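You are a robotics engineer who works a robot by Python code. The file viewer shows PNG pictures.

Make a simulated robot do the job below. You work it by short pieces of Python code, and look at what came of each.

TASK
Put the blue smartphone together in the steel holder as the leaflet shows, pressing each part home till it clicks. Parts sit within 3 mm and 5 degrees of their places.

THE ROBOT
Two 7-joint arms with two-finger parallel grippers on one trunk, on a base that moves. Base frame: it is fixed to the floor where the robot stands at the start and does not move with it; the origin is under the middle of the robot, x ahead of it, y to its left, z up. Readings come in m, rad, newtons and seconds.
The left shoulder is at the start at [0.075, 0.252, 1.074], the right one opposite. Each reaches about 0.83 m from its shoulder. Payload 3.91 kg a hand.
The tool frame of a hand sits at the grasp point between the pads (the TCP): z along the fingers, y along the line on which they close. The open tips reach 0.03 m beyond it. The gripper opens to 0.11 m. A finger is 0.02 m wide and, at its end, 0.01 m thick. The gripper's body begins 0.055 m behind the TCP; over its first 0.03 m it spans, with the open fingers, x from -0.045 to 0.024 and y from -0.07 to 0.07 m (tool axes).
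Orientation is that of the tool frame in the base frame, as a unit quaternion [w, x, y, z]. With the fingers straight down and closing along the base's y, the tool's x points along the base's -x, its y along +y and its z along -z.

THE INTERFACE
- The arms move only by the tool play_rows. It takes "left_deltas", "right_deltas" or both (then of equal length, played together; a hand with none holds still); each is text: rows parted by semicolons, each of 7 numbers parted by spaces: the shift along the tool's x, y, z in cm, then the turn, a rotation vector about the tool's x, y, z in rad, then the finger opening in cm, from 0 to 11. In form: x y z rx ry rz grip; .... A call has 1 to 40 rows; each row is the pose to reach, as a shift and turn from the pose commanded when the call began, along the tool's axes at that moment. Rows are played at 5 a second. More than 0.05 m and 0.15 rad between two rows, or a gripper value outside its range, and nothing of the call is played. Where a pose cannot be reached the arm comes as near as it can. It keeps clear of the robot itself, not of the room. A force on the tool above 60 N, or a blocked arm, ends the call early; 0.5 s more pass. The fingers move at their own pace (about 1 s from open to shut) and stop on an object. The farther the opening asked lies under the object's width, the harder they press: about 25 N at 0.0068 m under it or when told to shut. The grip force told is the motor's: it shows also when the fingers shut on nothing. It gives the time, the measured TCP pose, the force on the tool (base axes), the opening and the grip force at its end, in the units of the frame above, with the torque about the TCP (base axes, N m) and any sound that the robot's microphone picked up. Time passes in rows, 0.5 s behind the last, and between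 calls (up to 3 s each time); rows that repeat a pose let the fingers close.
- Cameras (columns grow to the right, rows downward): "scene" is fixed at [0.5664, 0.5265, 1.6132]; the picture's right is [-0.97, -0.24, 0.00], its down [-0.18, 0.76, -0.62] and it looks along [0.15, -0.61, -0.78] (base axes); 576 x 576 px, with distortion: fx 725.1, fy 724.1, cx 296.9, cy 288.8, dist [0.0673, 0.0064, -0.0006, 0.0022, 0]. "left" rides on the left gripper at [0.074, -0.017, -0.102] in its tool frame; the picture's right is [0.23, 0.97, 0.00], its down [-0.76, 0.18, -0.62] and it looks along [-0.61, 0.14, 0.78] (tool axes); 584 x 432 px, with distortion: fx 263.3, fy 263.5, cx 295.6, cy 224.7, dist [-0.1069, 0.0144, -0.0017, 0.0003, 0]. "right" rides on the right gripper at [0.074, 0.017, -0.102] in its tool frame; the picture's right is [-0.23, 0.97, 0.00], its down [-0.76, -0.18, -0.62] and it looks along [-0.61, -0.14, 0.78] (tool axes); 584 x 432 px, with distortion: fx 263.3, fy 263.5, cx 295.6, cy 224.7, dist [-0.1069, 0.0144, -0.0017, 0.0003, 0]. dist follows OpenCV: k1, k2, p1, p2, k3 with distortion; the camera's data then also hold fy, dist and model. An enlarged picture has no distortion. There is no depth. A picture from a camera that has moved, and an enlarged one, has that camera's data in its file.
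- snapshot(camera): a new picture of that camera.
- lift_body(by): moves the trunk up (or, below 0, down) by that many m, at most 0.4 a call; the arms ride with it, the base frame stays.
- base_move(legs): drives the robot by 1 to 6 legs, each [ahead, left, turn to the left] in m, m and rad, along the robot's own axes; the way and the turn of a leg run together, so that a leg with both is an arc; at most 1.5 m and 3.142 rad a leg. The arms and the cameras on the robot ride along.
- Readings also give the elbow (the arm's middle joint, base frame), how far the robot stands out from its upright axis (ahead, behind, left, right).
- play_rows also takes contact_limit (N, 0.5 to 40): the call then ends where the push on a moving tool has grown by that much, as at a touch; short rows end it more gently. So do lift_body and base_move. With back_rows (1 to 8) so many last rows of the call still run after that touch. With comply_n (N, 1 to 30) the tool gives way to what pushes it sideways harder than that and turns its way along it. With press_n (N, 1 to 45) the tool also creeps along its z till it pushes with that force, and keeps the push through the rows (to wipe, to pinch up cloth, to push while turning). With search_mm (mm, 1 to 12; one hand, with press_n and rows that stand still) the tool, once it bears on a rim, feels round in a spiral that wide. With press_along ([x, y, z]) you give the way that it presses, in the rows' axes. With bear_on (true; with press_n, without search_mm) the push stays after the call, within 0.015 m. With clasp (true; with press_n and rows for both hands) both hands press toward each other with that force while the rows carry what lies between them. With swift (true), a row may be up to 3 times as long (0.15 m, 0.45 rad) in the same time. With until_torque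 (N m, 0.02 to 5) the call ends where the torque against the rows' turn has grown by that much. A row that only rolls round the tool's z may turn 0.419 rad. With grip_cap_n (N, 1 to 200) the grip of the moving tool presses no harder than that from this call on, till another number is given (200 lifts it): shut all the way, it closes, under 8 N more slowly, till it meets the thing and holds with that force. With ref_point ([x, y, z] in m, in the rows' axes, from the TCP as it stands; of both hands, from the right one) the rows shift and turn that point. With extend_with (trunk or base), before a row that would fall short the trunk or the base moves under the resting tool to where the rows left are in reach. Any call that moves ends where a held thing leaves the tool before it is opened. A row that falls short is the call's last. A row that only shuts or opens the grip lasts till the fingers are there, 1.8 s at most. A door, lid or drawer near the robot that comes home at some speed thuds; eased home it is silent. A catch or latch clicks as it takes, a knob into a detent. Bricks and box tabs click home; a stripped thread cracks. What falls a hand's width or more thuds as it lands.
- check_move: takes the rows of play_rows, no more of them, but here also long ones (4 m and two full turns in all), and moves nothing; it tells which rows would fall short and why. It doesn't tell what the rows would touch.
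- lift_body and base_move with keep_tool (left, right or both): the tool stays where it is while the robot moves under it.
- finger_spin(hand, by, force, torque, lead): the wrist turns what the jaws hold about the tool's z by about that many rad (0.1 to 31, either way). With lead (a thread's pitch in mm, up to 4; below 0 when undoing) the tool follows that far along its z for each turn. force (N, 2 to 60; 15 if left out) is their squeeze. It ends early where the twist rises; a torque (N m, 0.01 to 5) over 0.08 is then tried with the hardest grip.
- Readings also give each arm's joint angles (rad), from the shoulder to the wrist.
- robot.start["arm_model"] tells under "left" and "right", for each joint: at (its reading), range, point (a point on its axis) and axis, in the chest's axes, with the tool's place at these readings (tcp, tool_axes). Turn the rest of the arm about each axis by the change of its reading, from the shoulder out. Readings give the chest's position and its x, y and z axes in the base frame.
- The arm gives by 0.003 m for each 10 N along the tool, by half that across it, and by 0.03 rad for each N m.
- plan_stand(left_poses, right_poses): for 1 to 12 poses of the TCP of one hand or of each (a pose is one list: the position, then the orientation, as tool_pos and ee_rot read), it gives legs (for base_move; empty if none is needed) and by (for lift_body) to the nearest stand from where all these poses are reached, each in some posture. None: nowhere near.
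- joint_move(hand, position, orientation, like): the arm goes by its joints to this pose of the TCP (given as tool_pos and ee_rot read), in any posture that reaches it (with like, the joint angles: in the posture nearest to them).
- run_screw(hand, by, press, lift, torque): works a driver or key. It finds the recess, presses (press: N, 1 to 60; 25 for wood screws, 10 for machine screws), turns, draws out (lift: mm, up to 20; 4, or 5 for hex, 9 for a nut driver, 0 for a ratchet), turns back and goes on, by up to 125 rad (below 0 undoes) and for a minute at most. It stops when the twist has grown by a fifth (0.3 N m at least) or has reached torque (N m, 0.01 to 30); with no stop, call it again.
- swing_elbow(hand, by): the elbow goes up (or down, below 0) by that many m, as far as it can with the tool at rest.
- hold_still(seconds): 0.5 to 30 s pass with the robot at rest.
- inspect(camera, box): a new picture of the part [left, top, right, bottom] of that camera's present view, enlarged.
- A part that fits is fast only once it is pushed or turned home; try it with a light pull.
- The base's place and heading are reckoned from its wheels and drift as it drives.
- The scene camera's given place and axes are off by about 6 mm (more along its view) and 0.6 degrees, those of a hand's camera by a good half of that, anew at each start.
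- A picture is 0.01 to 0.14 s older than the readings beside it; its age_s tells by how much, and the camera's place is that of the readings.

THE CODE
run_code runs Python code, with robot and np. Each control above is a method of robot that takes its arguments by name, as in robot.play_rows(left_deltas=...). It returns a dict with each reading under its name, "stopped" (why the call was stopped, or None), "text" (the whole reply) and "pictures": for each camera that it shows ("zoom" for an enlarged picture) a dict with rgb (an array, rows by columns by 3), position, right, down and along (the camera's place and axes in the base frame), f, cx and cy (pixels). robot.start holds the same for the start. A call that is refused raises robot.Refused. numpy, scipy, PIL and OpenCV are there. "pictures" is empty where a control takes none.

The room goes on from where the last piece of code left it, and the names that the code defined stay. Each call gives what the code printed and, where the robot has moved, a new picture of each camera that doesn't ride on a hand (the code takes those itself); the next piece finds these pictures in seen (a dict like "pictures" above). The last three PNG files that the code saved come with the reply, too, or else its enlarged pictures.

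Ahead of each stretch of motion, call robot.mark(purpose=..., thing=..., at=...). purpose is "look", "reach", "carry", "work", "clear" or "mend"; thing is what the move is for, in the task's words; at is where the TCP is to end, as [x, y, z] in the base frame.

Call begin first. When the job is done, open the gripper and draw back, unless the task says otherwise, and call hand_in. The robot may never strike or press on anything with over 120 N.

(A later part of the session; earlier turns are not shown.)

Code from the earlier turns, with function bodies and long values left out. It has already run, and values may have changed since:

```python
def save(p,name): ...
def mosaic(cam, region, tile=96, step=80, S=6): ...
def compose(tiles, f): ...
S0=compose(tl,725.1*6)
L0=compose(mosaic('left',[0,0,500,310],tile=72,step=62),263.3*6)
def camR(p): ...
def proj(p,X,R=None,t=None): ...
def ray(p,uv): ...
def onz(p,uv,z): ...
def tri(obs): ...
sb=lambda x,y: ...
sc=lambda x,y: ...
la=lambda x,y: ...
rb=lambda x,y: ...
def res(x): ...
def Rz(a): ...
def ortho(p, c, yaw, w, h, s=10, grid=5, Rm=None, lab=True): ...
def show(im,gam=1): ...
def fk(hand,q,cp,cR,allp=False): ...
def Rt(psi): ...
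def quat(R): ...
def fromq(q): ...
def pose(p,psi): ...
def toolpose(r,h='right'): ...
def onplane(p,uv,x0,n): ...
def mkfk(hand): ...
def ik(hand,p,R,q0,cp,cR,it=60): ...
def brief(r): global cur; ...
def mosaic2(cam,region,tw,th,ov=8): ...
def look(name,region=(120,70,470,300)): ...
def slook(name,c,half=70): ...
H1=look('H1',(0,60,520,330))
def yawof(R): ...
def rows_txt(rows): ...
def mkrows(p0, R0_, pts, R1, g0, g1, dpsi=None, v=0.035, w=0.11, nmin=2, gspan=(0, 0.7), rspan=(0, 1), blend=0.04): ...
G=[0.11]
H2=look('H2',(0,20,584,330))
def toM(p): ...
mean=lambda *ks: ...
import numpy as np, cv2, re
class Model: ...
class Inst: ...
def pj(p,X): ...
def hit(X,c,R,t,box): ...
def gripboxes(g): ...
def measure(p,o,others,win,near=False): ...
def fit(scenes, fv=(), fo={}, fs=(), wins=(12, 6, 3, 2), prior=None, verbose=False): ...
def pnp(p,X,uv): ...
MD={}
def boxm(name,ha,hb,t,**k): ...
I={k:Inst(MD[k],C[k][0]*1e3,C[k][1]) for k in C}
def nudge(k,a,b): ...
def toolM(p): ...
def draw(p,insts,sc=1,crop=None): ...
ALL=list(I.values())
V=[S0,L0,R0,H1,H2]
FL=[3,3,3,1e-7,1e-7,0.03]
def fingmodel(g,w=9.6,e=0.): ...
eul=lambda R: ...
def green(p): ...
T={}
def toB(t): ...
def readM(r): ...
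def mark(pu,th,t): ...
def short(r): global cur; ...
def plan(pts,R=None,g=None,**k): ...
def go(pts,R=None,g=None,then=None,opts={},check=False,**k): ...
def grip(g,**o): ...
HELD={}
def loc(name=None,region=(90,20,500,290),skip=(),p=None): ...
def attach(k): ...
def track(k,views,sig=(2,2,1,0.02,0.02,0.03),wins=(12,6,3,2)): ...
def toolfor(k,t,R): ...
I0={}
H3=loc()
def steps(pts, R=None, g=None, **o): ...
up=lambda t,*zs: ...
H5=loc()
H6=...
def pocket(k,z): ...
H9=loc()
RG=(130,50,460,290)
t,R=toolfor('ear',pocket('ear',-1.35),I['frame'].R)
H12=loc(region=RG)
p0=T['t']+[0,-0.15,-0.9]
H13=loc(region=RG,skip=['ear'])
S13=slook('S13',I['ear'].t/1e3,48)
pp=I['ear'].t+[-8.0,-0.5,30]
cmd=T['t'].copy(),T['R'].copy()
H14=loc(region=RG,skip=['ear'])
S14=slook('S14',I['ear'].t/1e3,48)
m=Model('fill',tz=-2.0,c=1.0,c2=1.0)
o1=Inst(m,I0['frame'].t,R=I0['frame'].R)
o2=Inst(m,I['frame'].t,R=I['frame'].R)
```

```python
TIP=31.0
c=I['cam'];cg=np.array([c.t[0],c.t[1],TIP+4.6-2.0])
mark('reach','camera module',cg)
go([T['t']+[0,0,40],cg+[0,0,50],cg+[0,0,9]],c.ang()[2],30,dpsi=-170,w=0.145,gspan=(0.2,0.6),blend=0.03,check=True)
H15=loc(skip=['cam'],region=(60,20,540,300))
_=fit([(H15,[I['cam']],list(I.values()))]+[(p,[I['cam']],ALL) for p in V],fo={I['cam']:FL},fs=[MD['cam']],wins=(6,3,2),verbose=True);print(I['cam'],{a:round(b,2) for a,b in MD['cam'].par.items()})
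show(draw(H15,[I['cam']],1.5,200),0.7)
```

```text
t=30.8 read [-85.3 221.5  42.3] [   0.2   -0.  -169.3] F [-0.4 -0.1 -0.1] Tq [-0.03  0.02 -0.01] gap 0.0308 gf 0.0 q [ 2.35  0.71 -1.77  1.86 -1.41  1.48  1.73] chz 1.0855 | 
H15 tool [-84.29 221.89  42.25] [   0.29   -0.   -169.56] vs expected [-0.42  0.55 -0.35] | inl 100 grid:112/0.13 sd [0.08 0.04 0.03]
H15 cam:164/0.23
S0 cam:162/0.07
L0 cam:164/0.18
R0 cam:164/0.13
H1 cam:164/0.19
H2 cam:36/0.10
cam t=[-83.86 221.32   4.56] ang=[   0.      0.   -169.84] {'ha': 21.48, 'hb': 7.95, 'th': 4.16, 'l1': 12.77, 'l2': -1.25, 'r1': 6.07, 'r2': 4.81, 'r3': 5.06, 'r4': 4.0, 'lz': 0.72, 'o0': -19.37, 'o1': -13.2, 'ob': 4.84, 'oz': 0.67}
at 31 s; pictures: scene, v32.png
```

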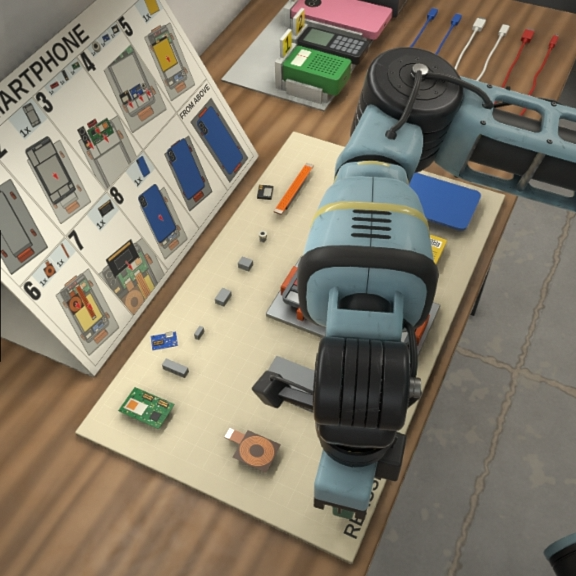

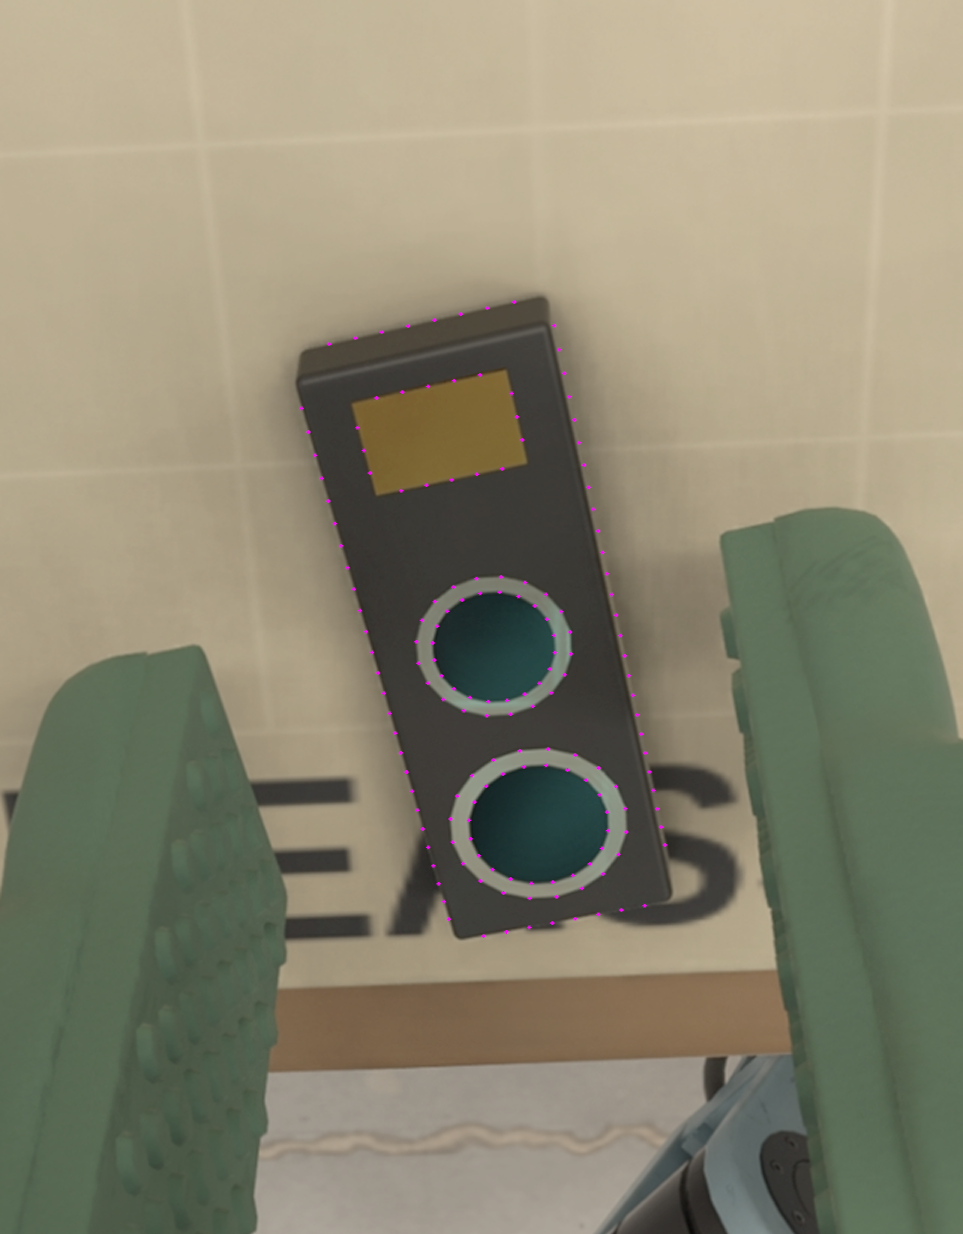

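```python
c=I['cam'];cg=np.array([c.t[0],c.t[1],TIP+3.0])
r=steps(up(cg,5.5,2,0),Rt(c.ang()[2]),g=[26,23,23])
H16=loc(region=RG)
if abs(T['t'][2]-cg[2])<0.55:
    r=grip(9,grip_cap_n=12)
    H17=loc(region=RG,skip=['cam']);attach('cam');track('cam',[H17],sig=(2,2,0.1,0.02,0.02,0.03))
    show(draw(H17,[I['cam']],1.5,150),0.7)
else: show(draw(H16,[I['cam']],1.5,150),0.7)
```

```text
t=31.9 read [-85.  220.1  34.5] [  -0.1    0.  -169.6] F [-0.7 -0.3  0.6] Tq [ 0.01  0.01 -0.01] gap 0.0229 gf 0.1 q [ 2.34  0.72 -1.77  1.87 -1.43  1.47  1.74] chz 1.0855 | 
H16 tool [-83.98 220.72  33.7 ] [  -0.12   -0.09 -169.92] vs expected [-0.12 -0.61 -0.3 ] | inl 201 cam:146/0.18 grid:69/0.23 sd [0.07 0.07 0.04]
t=32.9 read [-85.6 219.5  34.9] [  -0.1    0.  -169.6] F [-0.   0.2  0.4] Tq [ 0.   -0.01  0.01] gap 0.0154 gf 11.9 q [ 2.34  0.72 -1.77  1.87 -1.43  1.47  1.74] chz 1.0855 | right_mean force: [0.02, -0.09, 0.11]
H17 tool [-84.13 220.72  34.26] [  -0.1    -0.09 -169.89] vs expected [-0.15  0.    0.55] | inl 63 grid:69/0.19 sd [0.1  0.09 0.05]
cam t=[-84.17 220.94   4.71] ang=[  -0.27   -0.58 -170.  ] H17:106/0.20 sd [0.05 0.01 0.09] [0.28 0.1  0.05]
  in hand [ 0.05 -0.18 29.55] change [-0.37  0.32 -0.15]
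at 33 s; pictures: scene, v33.png
```

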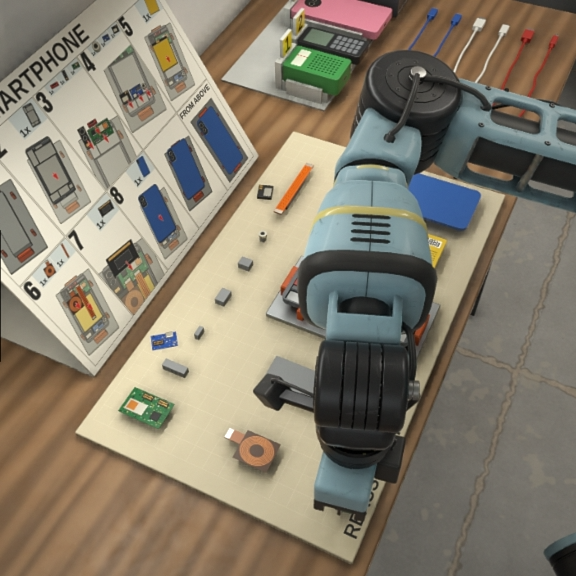

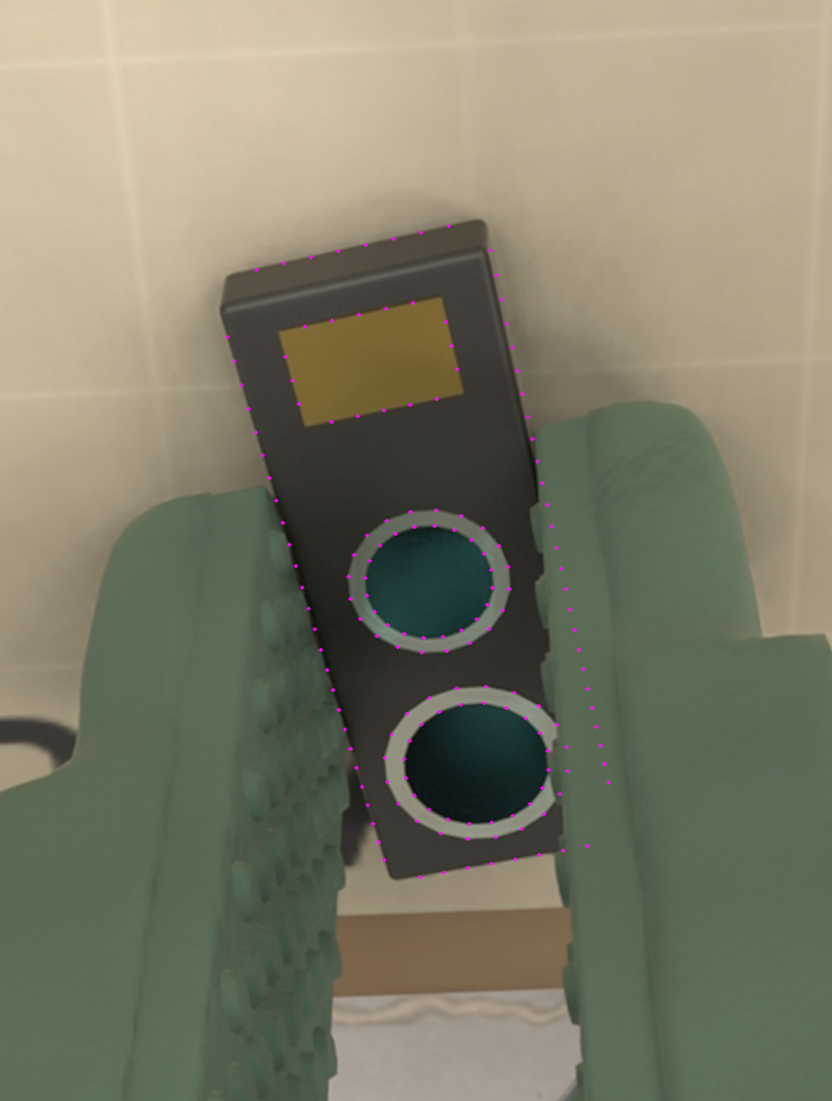

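```python
TG={'ear':pocket('ear',-1.5),'cam':pocket('cam',-0.99)}
t,R=toolfor('cam',TG['cam'],I['frame'].R);R=Rt(eul(R)[2])
mark('carry','camera module',t)
go([T['t']+[0,0,52],t+[0,0,26],t+[0,0,8.5]],R,dpsi=170,w=0.145,blend=0.025,check=True)
H18=loc();S18=slook('S18',TG['cam']/1e3,48);S18['tool']=(T['t'].copy(),T['R'].copy());S18['gap']=0.016
track('cam',[H18,S18],sig=(2,2,0.5,0.02,0.02,0.01));print(I['cam'].t-TG['cam'])
show(draw(H18,[I['cam'],I['ear']],1.5,150),0.7);show(draw(S18,[I['cam']],2,200),0.7)
```

```text
t=38.8 read [55.  26.8 66.9] [ 0.1 -0.2  0.2] F [ 0.3 -0.4  0.8] Tq [-0.01 -0.01 -0.01] gap 0.0154 gf 11.7 q [ 2.3   1.31 -1.61  1.9  -1.48  1.69 -1.76] chz 1.0843 | 
H18 tool [55.15 26.39 66.82] [ 0.22 -0.15 -0.16] vs expected [ 0.12  0.03 -0.48] | inl 639 sh:187/0.16 bat:39/0.61 grid:272/0.18 frame:212/0.15 hold:10/0.18 sd [0.02 0.01 0.01]
cam t=[54.75 26.44 37.99] ang=[ 0.47 -0.04 -0.36] H18:107/0.15 S18:36/0.22 sd [0.02 0.01 0.04] [0.2  0.06 0.04]
  in hand [ 0.47 -0.06 28.83] change [ 0.43  0.11 -0.72]
[-0.0008  0.1672  8.7354]
at 39 s; pictures: scene, v34.png, v35.png
```

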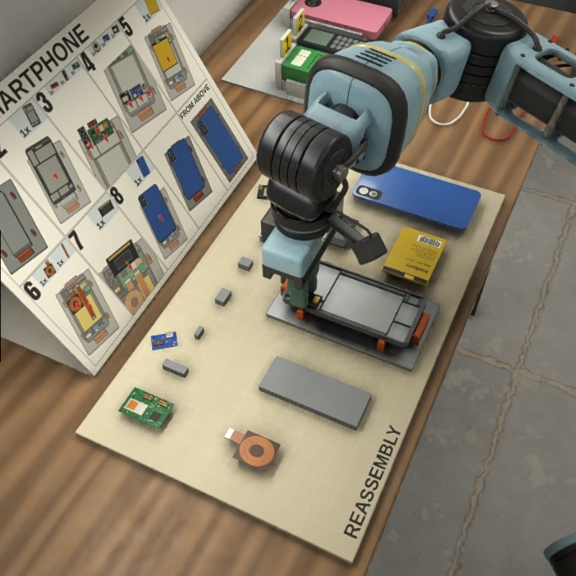

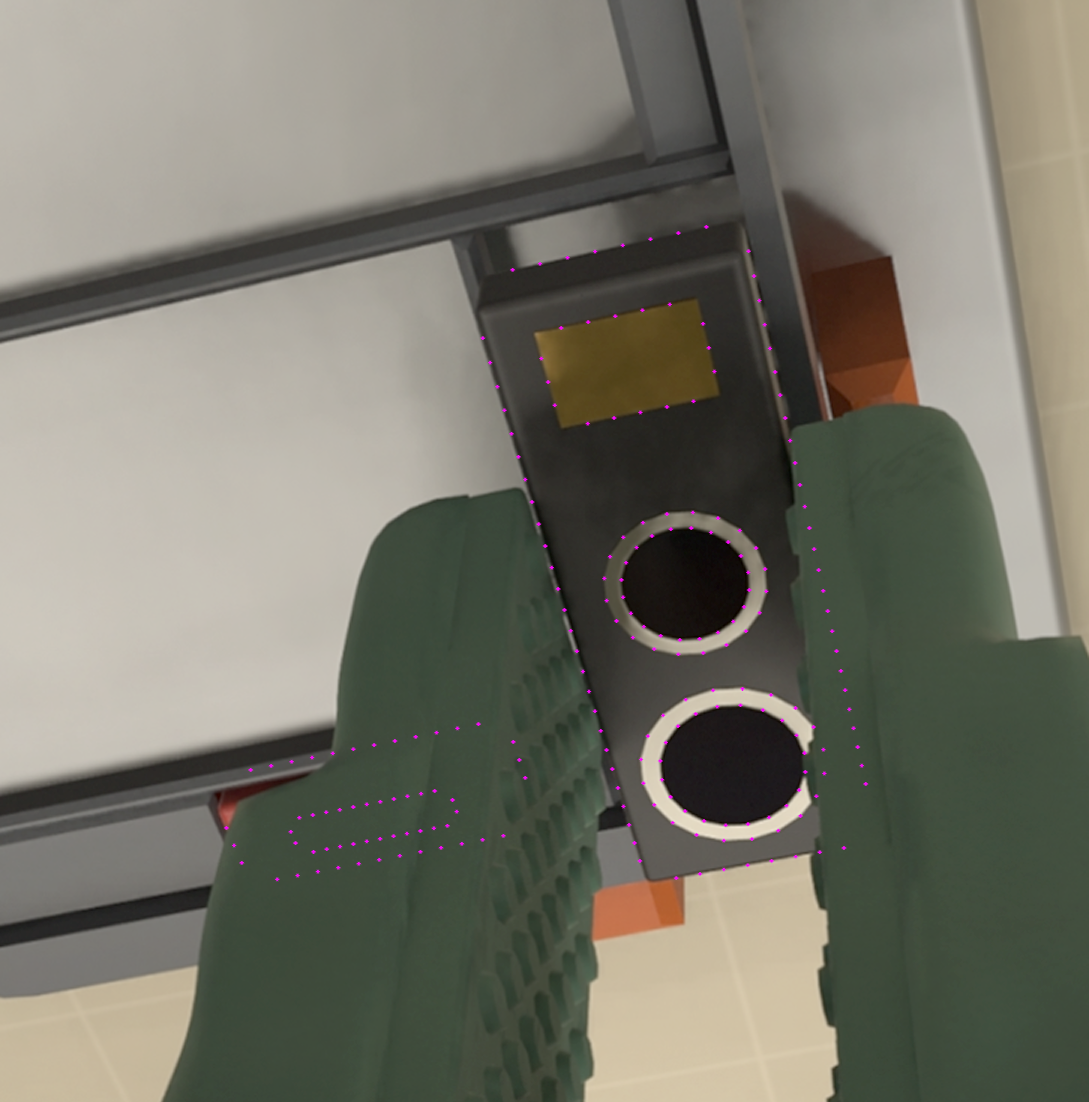

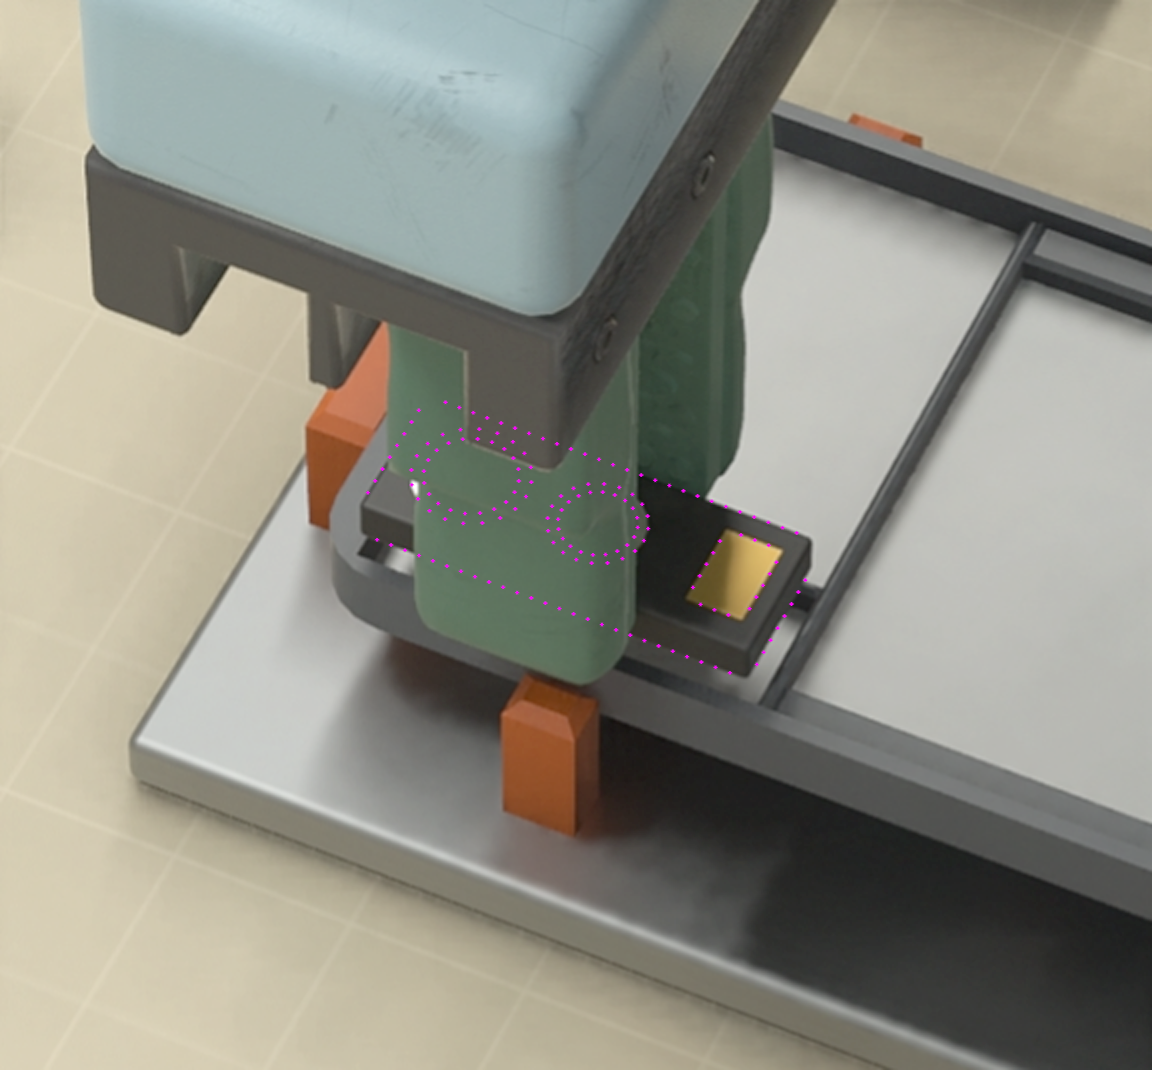

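```python
def aim(k,level=True):
    a,B=HELD[k];Rn=Rt(eul(I['frame'].R@B.T)[2]) if level else I['frame'].R@B.T
    return TG[k]-Rn@a,Rn
def chk(k,sc=1.5):
    p=loc(region=RG);track(k,[p],sig=(2,2,0.01,0.002,0.002,0.01));print('  off target',(I[k].t-TG[k]).round(2),(I[k].ang()-I['frame'].ang()).round(2))
    show(draw(p,[I[k]],sc,100),0.7);return p
t,R=aim('cam')
r=steps(up(t+[-0.25,-0.3,0],7.5,5.8,4.3),R)
H19=chk('cam')
```

```text
t=39.6 read [54.3 26.5 61.1] [ 0.1 -0.1  0.2] F [ 0.  -0.7  0.4] Tq [ 0.   -0.02  0.01] gap 0.0154 gf 12.6 q [ 2.3   1.31 -1.61  1.9  -1.48  1.68 -1.76] chz 1.0843 | 
H19 tool [54.45 26.   61.97] [ 0.2  -0.12 -0.12] vs expected [-0.52 -0.03 -0.41] | inl 401 sh:96/0.21 grid:168/0.21 frame:183/0.14 hold:8/0.17 sd [0.02 0.01 0.02]
cam t=[54.06 26.05 33.14] ang=[ 0.48 -0.09 -0.28] H19:106/0.20 sd [0.01 0.01 0.01] [0.1  0.06 0.04]
  in hand [ 0.46 -0.06 28.83] change [-0.02  0.   -0.  ]
  off target [-0.7  -0.23  3.89] [ 0.48 -0.06 -0.16]
at 40 s; pictures: scene, v36.png
```

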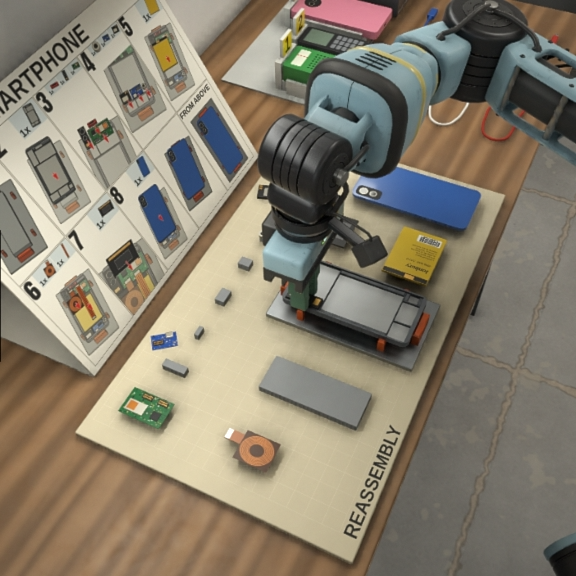

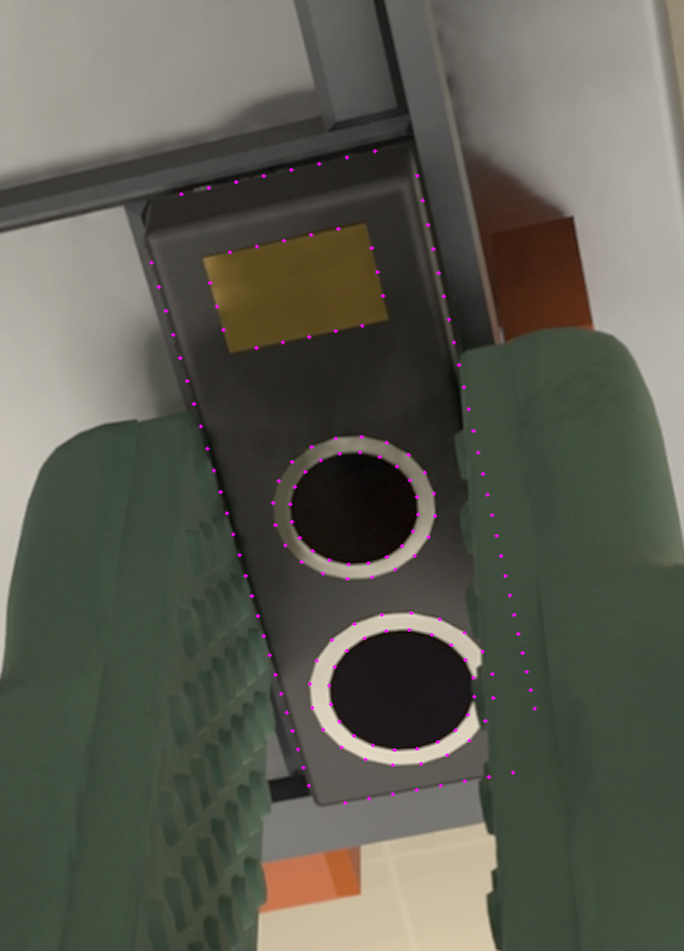

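```python
t,R=aim('cam')
r=steps(up(t+[-0.1,-0.1,0],3.7,3.1),R)
H20=chk('cam')
```

```text
t=40.4 read [55.1 26.8 62. ] [-0.2  0.1  0.5] F [-0.1  0.3  0.1] Tq [ 0.02 -0.01  0.03] gap 0.0154 gf 11.8 q [ 2.29  1.31 -1.61  1.9  -1.49  1.68 -1.76] chz 1.0843 | 
H20 tool [55.24 26.21 61.09] [-0.18  0.01  0.2 ] vs expected [ 0.12 -0.02 -0.1 ] | inl 419 sh:92/0.23 grid:166/0.18 frame:188/0.12 hold:9/0.19 sd [0.02 0.01 0.01]
cam t=[54.77 26.06 32.26] ang=[0.13 0.03 0.04] H20:106/0.19 sd [0.01 0.01 0.01] [0.1  0.05 0.04]
  in hand [ 0.45 -0.06 28.83] change [-0.  0. -0.]
  off target [ 0.02 -0.21  3.  ] [0.13 0.06 0.17]
at 40 s; pictures: scene, v37.png
```

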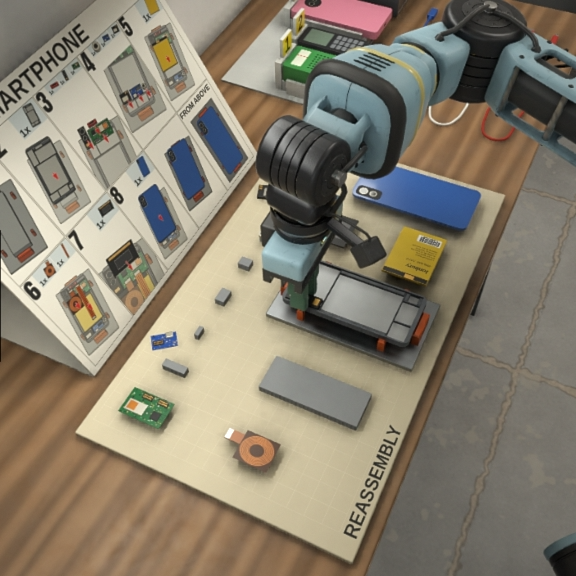

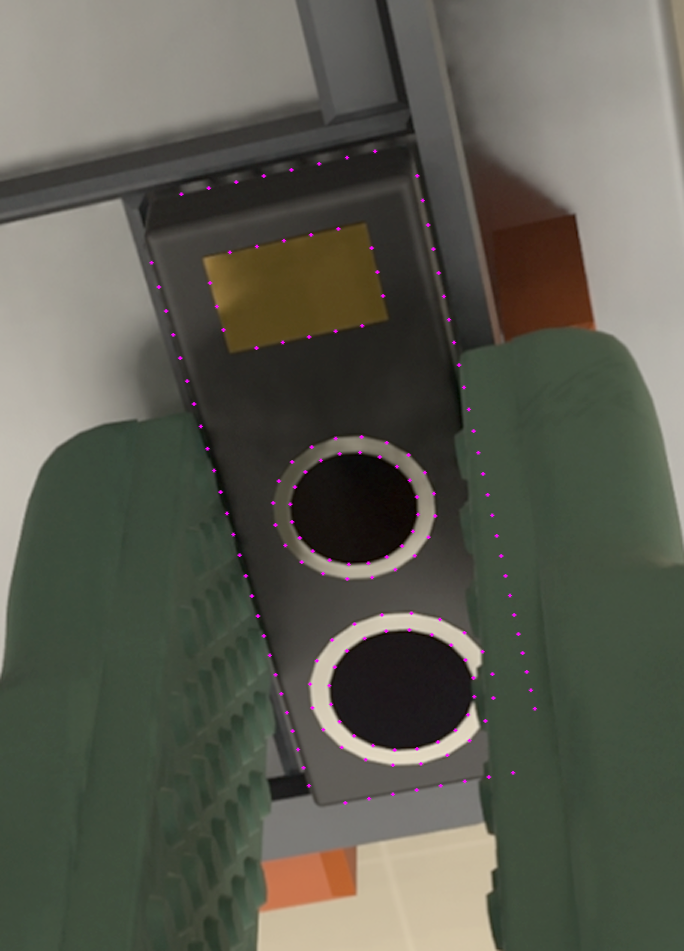

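```python
def settle(k,g,scene=True,sc=1.5,sig=(1,1,1.5,0.05,0.05,0.02)):
    grip(g);del HELD[k];I[k].t=TG[k].copy();I[k].R=I['frame'].R.copy()
    return seeit(k,scene,sc,sig)
def seeit(k,scene=True,sc=1.5,sig=(1,1,1.5,0.05,0.05,0.02),half=48):
    p=loc(region=RG,skip=[k]);vs=[p]
    if scene:
        s=slook('S'+p['name'],TG[k]/1e3,half);s['tool']=(T['t'].copy(),T['R'].copy());s['gap']=p['gap'];vs.append(s)
    m=I[k].m;W=m.W.copy();m.W=np.where(np.char.startswith(m.tag,'bot'),0,W)
    track(k,vs,sig=sig);m.W=W;print('  off target',(I[k].t-TG[k]).round(2),(I[k].ang()-I['frame'].ang()).round(2))
    show(draw(p,[I[k]],sc,100),0.7)
    if scene: show(draw(s,[I[k]],2,120),0.7)
    return p
H21=settle('cam',20.5)
```

```text
t=41.1 read [55.1 26.9 61.9] [-0.2  0.1  0.5] F [-0.6 -0.   1.4] Tq [-0.02  0.01 -0.03] gap 0.0228 gf 0.0 q [ 2.29  1.31 -1.61  1.9  -1.49  1.68 -1.76] chz 1.0843 | right_mean force: [0.0, 0.19, 0.06]
H21 tool [55.23 26.19 61.08] [-0.15  0.01  0.21] vs expected [-0.01 -0.02 -0.  ] | inl 427 sh:92/0.24 grid:160/0.19 frame:209/0.14 hold:10/0.21 sd [0.02 0.01 0.01]
cam t=[54.79 26.16 30.5 ] ang=[-0.18 -0.07  0.08] H21:148/0.22 SH21:37/0.17 sd [0.03 0.01 0.05] [0.21 0.07 0.04]
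  off target [ 0.04 -0.11  1.24] [-0.18 -0.04  0.2 ]
at 41 s; pictures: scene, v38.png, v39.png
```

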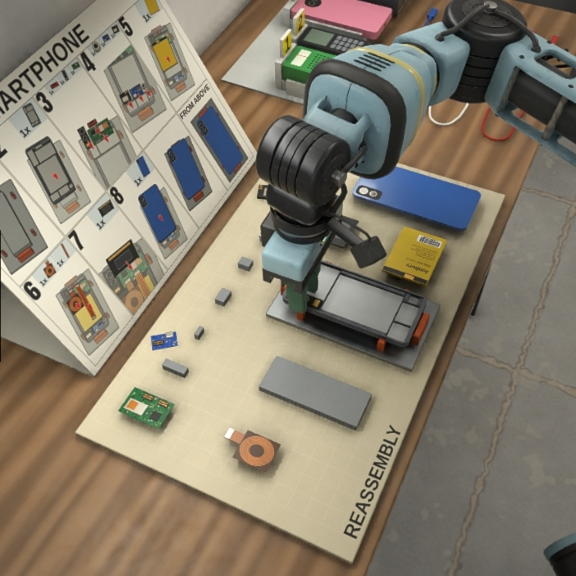

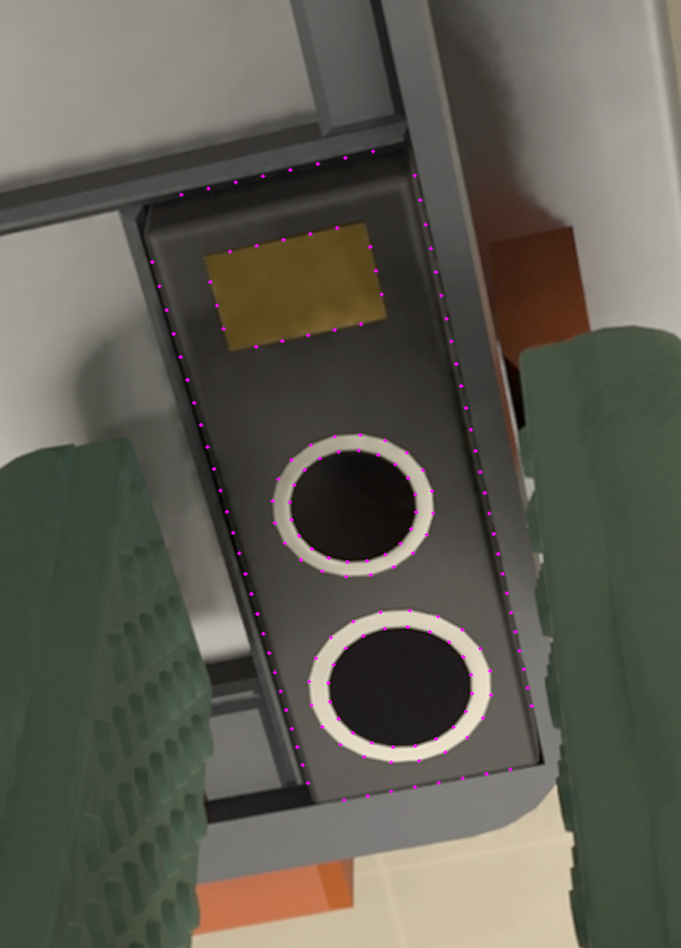

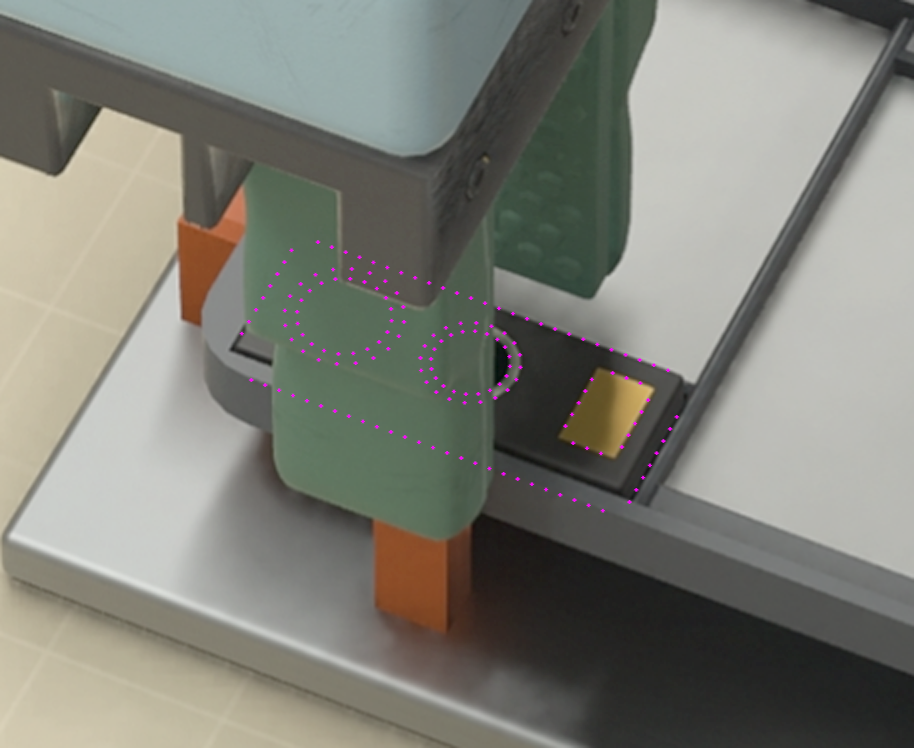

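```python
def press(thing,pp,lift=5,over=3.3,g=2,R=None):
    # pp: TCP at touch when the part is home
    mark('work',thing,pp);g0=G[0]*1e3;pp=np.array(pp,float)
    hi=pp+[0,0,lift]
    pts=[np.r_[T['t'][:2]*0.7+hi[:2]*0.3,max(hi[2],T['t'][2])],hi,hi]+up(pp,2,-0.3,-2,-over)
    return steps(pts,R,g=[g0,g0]+[g]*5)
r=press('camera module',TG['cam']+[0,-3,0.45+TIP],R=Rt(-0.12))
S22=slook('S22',TG['cam']/1e3,48);S22['tool']=(T['t']+[0,0,3.3],T['R']);S22['gap']=0.002
o=I['cam'];o.t=TG['cam'].copy();track('cam',[S22],sig=(0.1,0.1,1,1e-3,1e-3,0.005),wins=(5,3,2));print(o.t-TG['cam'])
show(draw(S22,[I['cam']],2,150),0.7)
```

```text
t=43.5 read [54.6 21.9 61.2] [-0.1 -0.   0.1] F [-0.   0.1  5. ] Tq [ 0.05 -0.   -0.01] gap 0.0001 gf 0.1 q [ 2.29  1.32 -1.6   1.9  -1.49  1.68 -1.76] chz 1.0843 | heard: snap
cam t=[54.69 26.24 29.82] ang=[-0.19 -0.07  0.05] S22:29/0.21 sd [0.05 0.09 0.17] [0.06 0.06 0.24]
[-0.0594 -0.0328  0.5679]
at 44 s; pictures: scene, v40.png
```

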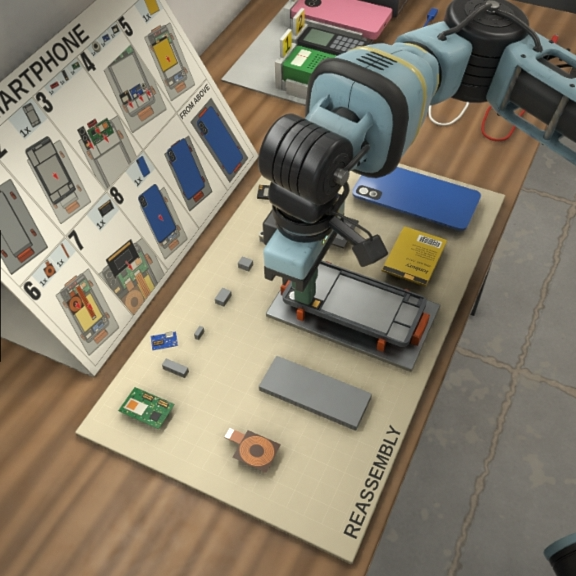

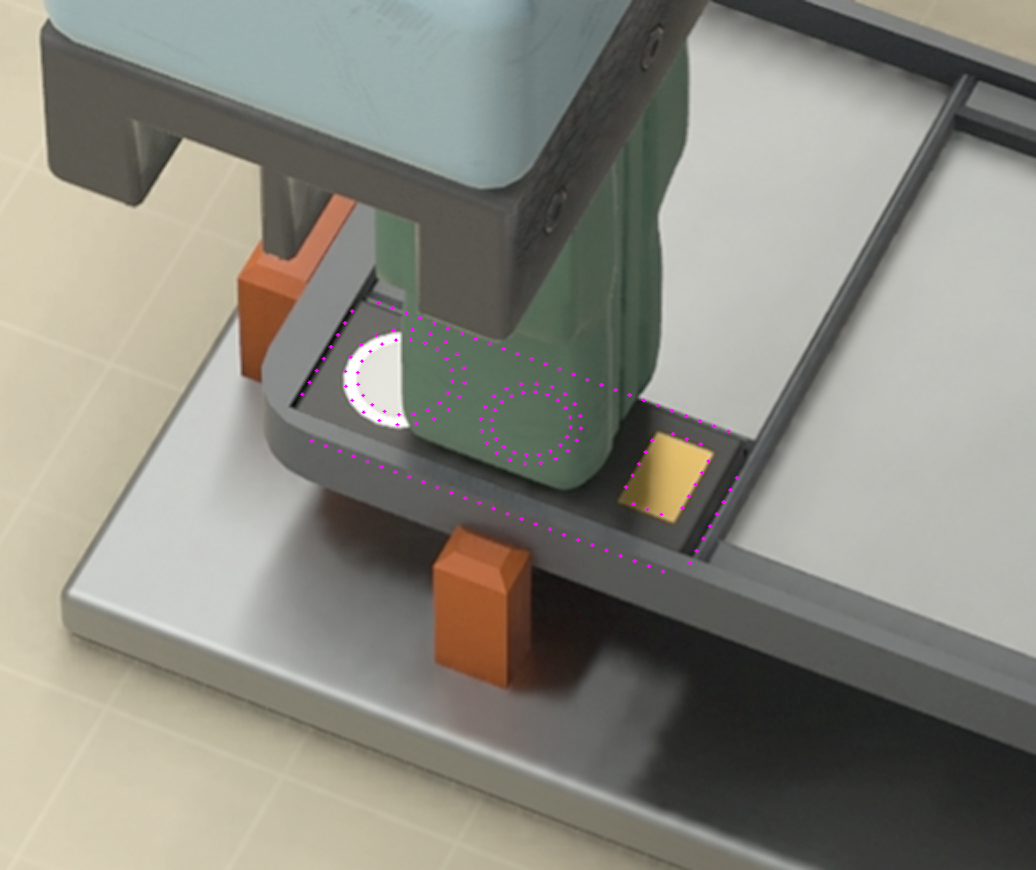

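```python
o=I['mb'];mg=np.array([o.t[0],o.t[1],TIP+9.3])
mark('reach','green main board',mg)
go([T['t']+[0,0,30],mg+[0,0,40],mg+[0,0,10]],o.ang()[2]-90,46,gspan=(0.15,0.7),blend=0.03,check=True)
H23=loc(skip=['mb'],region=(60,20,540,300))
m=MD['mb'];m.par.update(th=1.0,ha=16.55,hb=26.2);m.par0=dict(m.par)
_=fit([(H23,[o],list(I.values()))]+[(p,[o],ALL) for p in (S0,L0,H1,H6)],fo={o:FL},fs=[m],wins=(8,4,3,2),verbose=True);print(o,{a:round(b,2) for a,b in m.par.items()})
show(draw(H23,[o],2,60),0.7);show(draw(H6,[o],2,60),0.7)
```

```text
t=46.1 read [154.4 224.9  49.4] [-0.1 -0.  -0. ] F [ 0.8 -0.3 -0.8] Tq [-0.01  0.03  0.01] gap 0.0463 gf 0.1 q [ 2.23  0.58 -1.65  0.88 -1.49  1.61 -2.06] chz 1.0837 | 
H22 tool [156.27 224.72  49.4 ] [-0.13 -0.06 -0.23] vs expected [ 0.06  0.46 -0.9 ] | inl 187 sub:21/0.14 grid:236/0.20 sd [0.03 0.02 0.02]
H22 mb:145/0.09
S0 mb:143/0.11
L0 mb:147/0.10
H1 mb:73/0.14
H6 mb:92/0.13
mb t=[156.01 224.26  11.03] ang=[-0.   -0.   89.88] {'ha': 16.75, 'hb': 26.51, 'th': -0.18, 'o0': -0.55, 'o1': 9.6, 'o2': -20.32, 'o3': -10.17, 'oz': 1.36, 'c0': -2.46, 'c1': 11.46, 'c2': -22.18, 'c3': 0.5, 'cz': 1.19}
at 46 s; pictures: scene, v41.png, v42.png
```

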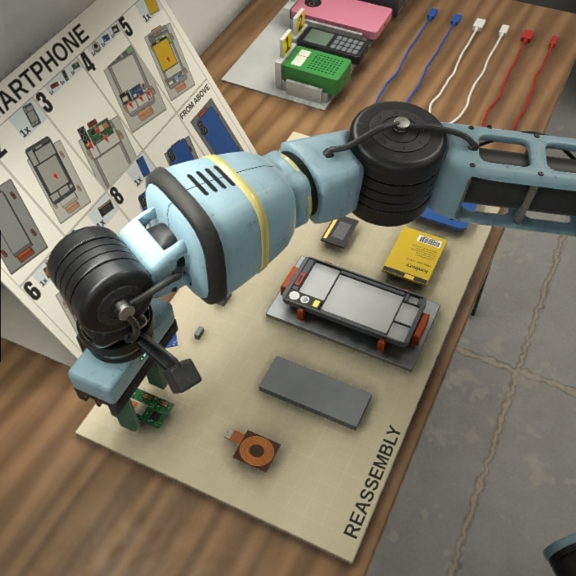

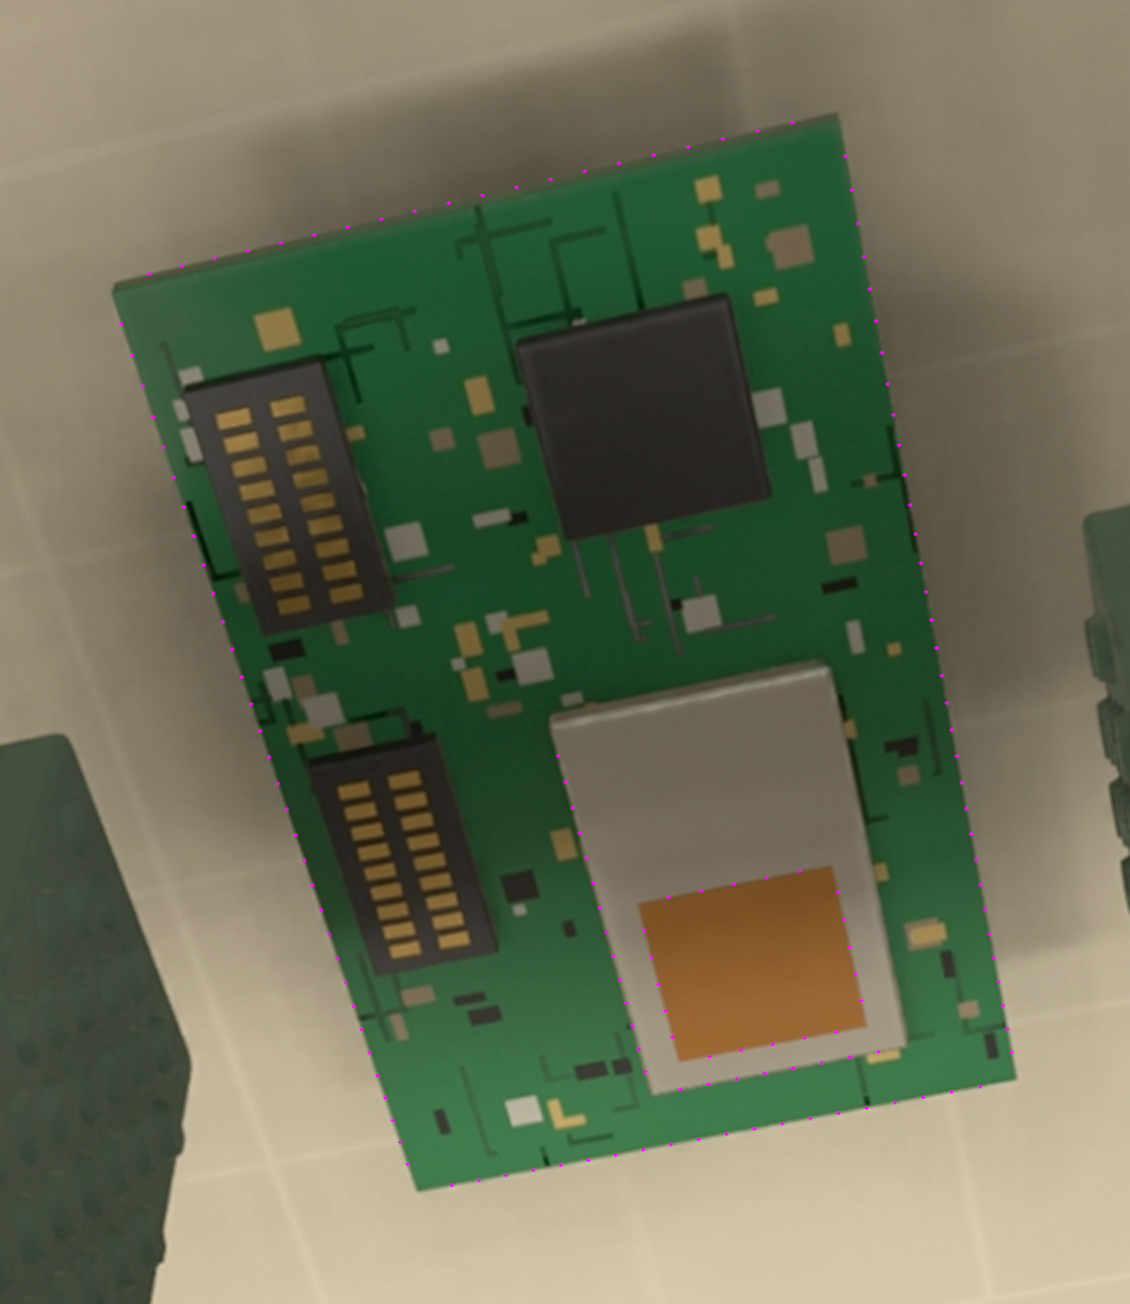

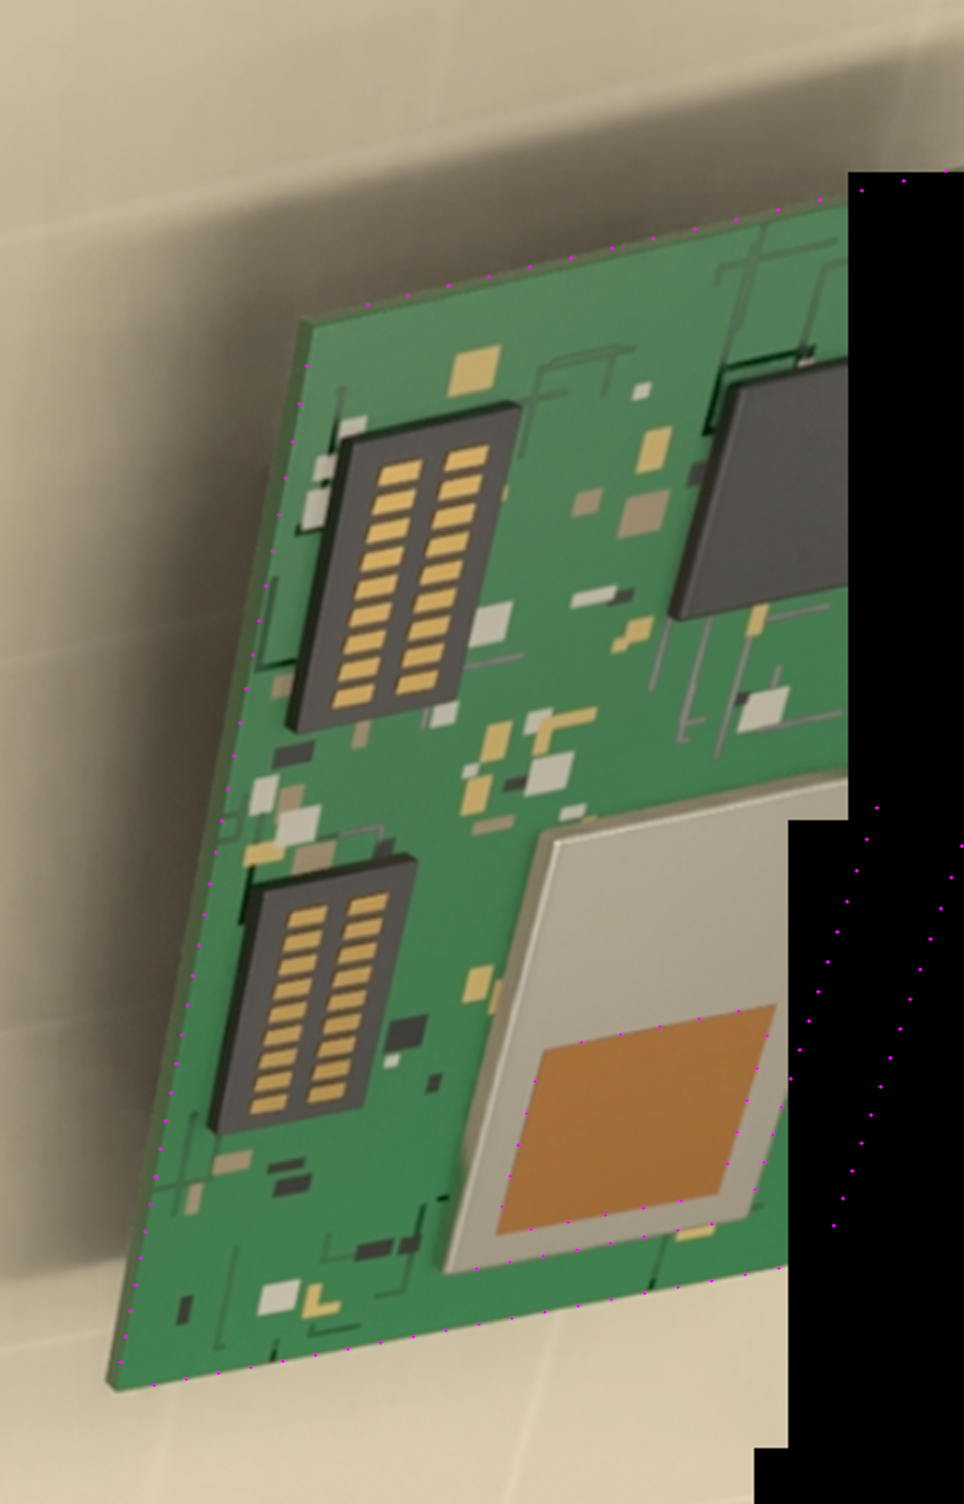

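```python
def addpads(m,ca,cb,z):
    for i in range(-4,5):
        for s_ in '+-':
            a='%s%spr'%(ca,s_);b='%s+%d*pp'%(cb,i)
            m.rect(a+'-pl',a+'+pl',b+'-pw',b+'+pw',z,trim=0.25,step=2,w=0.5,tag='pad')
m=boxm('mb',16.72,26.24,1.0,o0=-0.55,o1=9.6,o2=-20.1,o3=-10.0,oz=1.36,c0=-2.46,c1=11.46,c2=-22.0,c3=0.5,cz=1.19,ka=-11.6,kb1=14.2,kb2=-5.8,kz=1.1,pr=1.3,pp=1.2,pl=0.8,pw=0.38)
m.rect('-ha','ha','-hb','hb',0,facing=1,trim=1.2,w=0.3,tag='near');m.rect('o0','o1','o2','o3','oz',tag='o');m.rect('c0','c1','c2','c3','cz',facing=-1,tag='c');addpads(m,'ka','kb1','kz');addpads(m,'ka','kb2','kz');m.sig={'th':0.01};m.done(MD['mb'].occ);MD['mb']=m;o=I['mb'];o.m=m;o.t=np.array([156.27,224.26,11.0])
_=fit([(H23,[o],list(I.values()))]+[(p,[o],ALL) for p in (S0,H6)],fo={o:[1,1,0.02,0,0,0.01]},fs=[m],wins=(2.5,2,1.5,1.5),verbose=True);print(o,{a:round(b,2) for a,b in m.par.items()})
mg=np.array([o.t[0],o.t[1],TIP+9.4])
r=steps(up(mg,6,2,0),Rt(o.ang()[2]-90),g=[43,40,40])
H24=loc(region=RG)
if abs(T['t'][2]-mg[2]+0.2)<0.5:
    r=grip(26,grip_cap_n=10)
    H25=loc(region=RG,skip=['mb']);attach('mb');track('mb',[H25],sig=(2,2,0.3,0.02,0.02,0.03),wins=(5,3,2,1.5))
    show(draw(H25,[I['mb']],1.5,150),0.7)
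else: show(draw(H24,[I['mb']],1.5,150),0.7)
```

```text
H22 mb:275/0.08
S0 mb:300/0.14
H6 mb:225/0.18
mb t=[156.23 224.25  11.  ] ang=[-0.   -0.   89.89] {'ha': 16.75, 'hb': 26.31, 'th': 1.01, 'o0': -0.55, 'o1': 9.61, 'o2': -20.11, 'o3': -9.96, 'oz': 1.38, 'c0': -2.5, 'c1': 11.66, 'c2': -22.13, 'c3': 0.5, 'cz': 0.97, 'ka': -11.51, 'kb1': 14.36, 'kb2': -5.7, 'kz': 1.46, 'pr': 1.31, 'pp': 1.2, 'pl': 0.75, 'pw': 0.23}
t=46.9 read [153.9 223.9  40.9] [0.1 0.  0.3] F [ 0.5 -0.5 -0.3] Tq [-0.02  0.02 -0.01] gap 0.0404 gf 0.0 q [ 2.22  0.6  -1.65  0.89 -1.49  1.6  -2.06] chz 1.0837 | 
H23 tool [155.46 224.18  40.47] [0.17 0.01 0.11] vs expected [-0.77 -0.07  0.07] | inl 341 mb:248/0.17 sub:26/0.32 grid:107/0.23 sd [0.03 0.03 0.03]
t=47.8 read [153.8 224.2  41.6] [0.1 0.  0.3] F [-0.2  0.4  0. ] Tq [-0.03  0.02  0.01] gap 0.0328 gf 9.8 q [ 2.22  0.6  -1.65  0.9  -1.49  1.6  -2.06] chz 1.0837 | right_mean force: [0.23, 0.18, -0.07]
H24 tool [155.96 223.38  40.36] [0.15 0.03 0.07] vs expected [ 0.51 -0.8  -0.11] | inl 110 sub:32/0.35 grid:104/0.22 sd [0.05 0.05 0.04]
mb t=[156.43 224.39  10.81] ang=[-0.04 -0.06 90.19] H24:156/0.12 sd [0.07 0.04 0.13] [0.15 0.11 0.08]
  in hand [-0.49  0.94 29.55] change [-0.21  0.14  0.19]
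at 48 s; pictures: scene, v43.png
```

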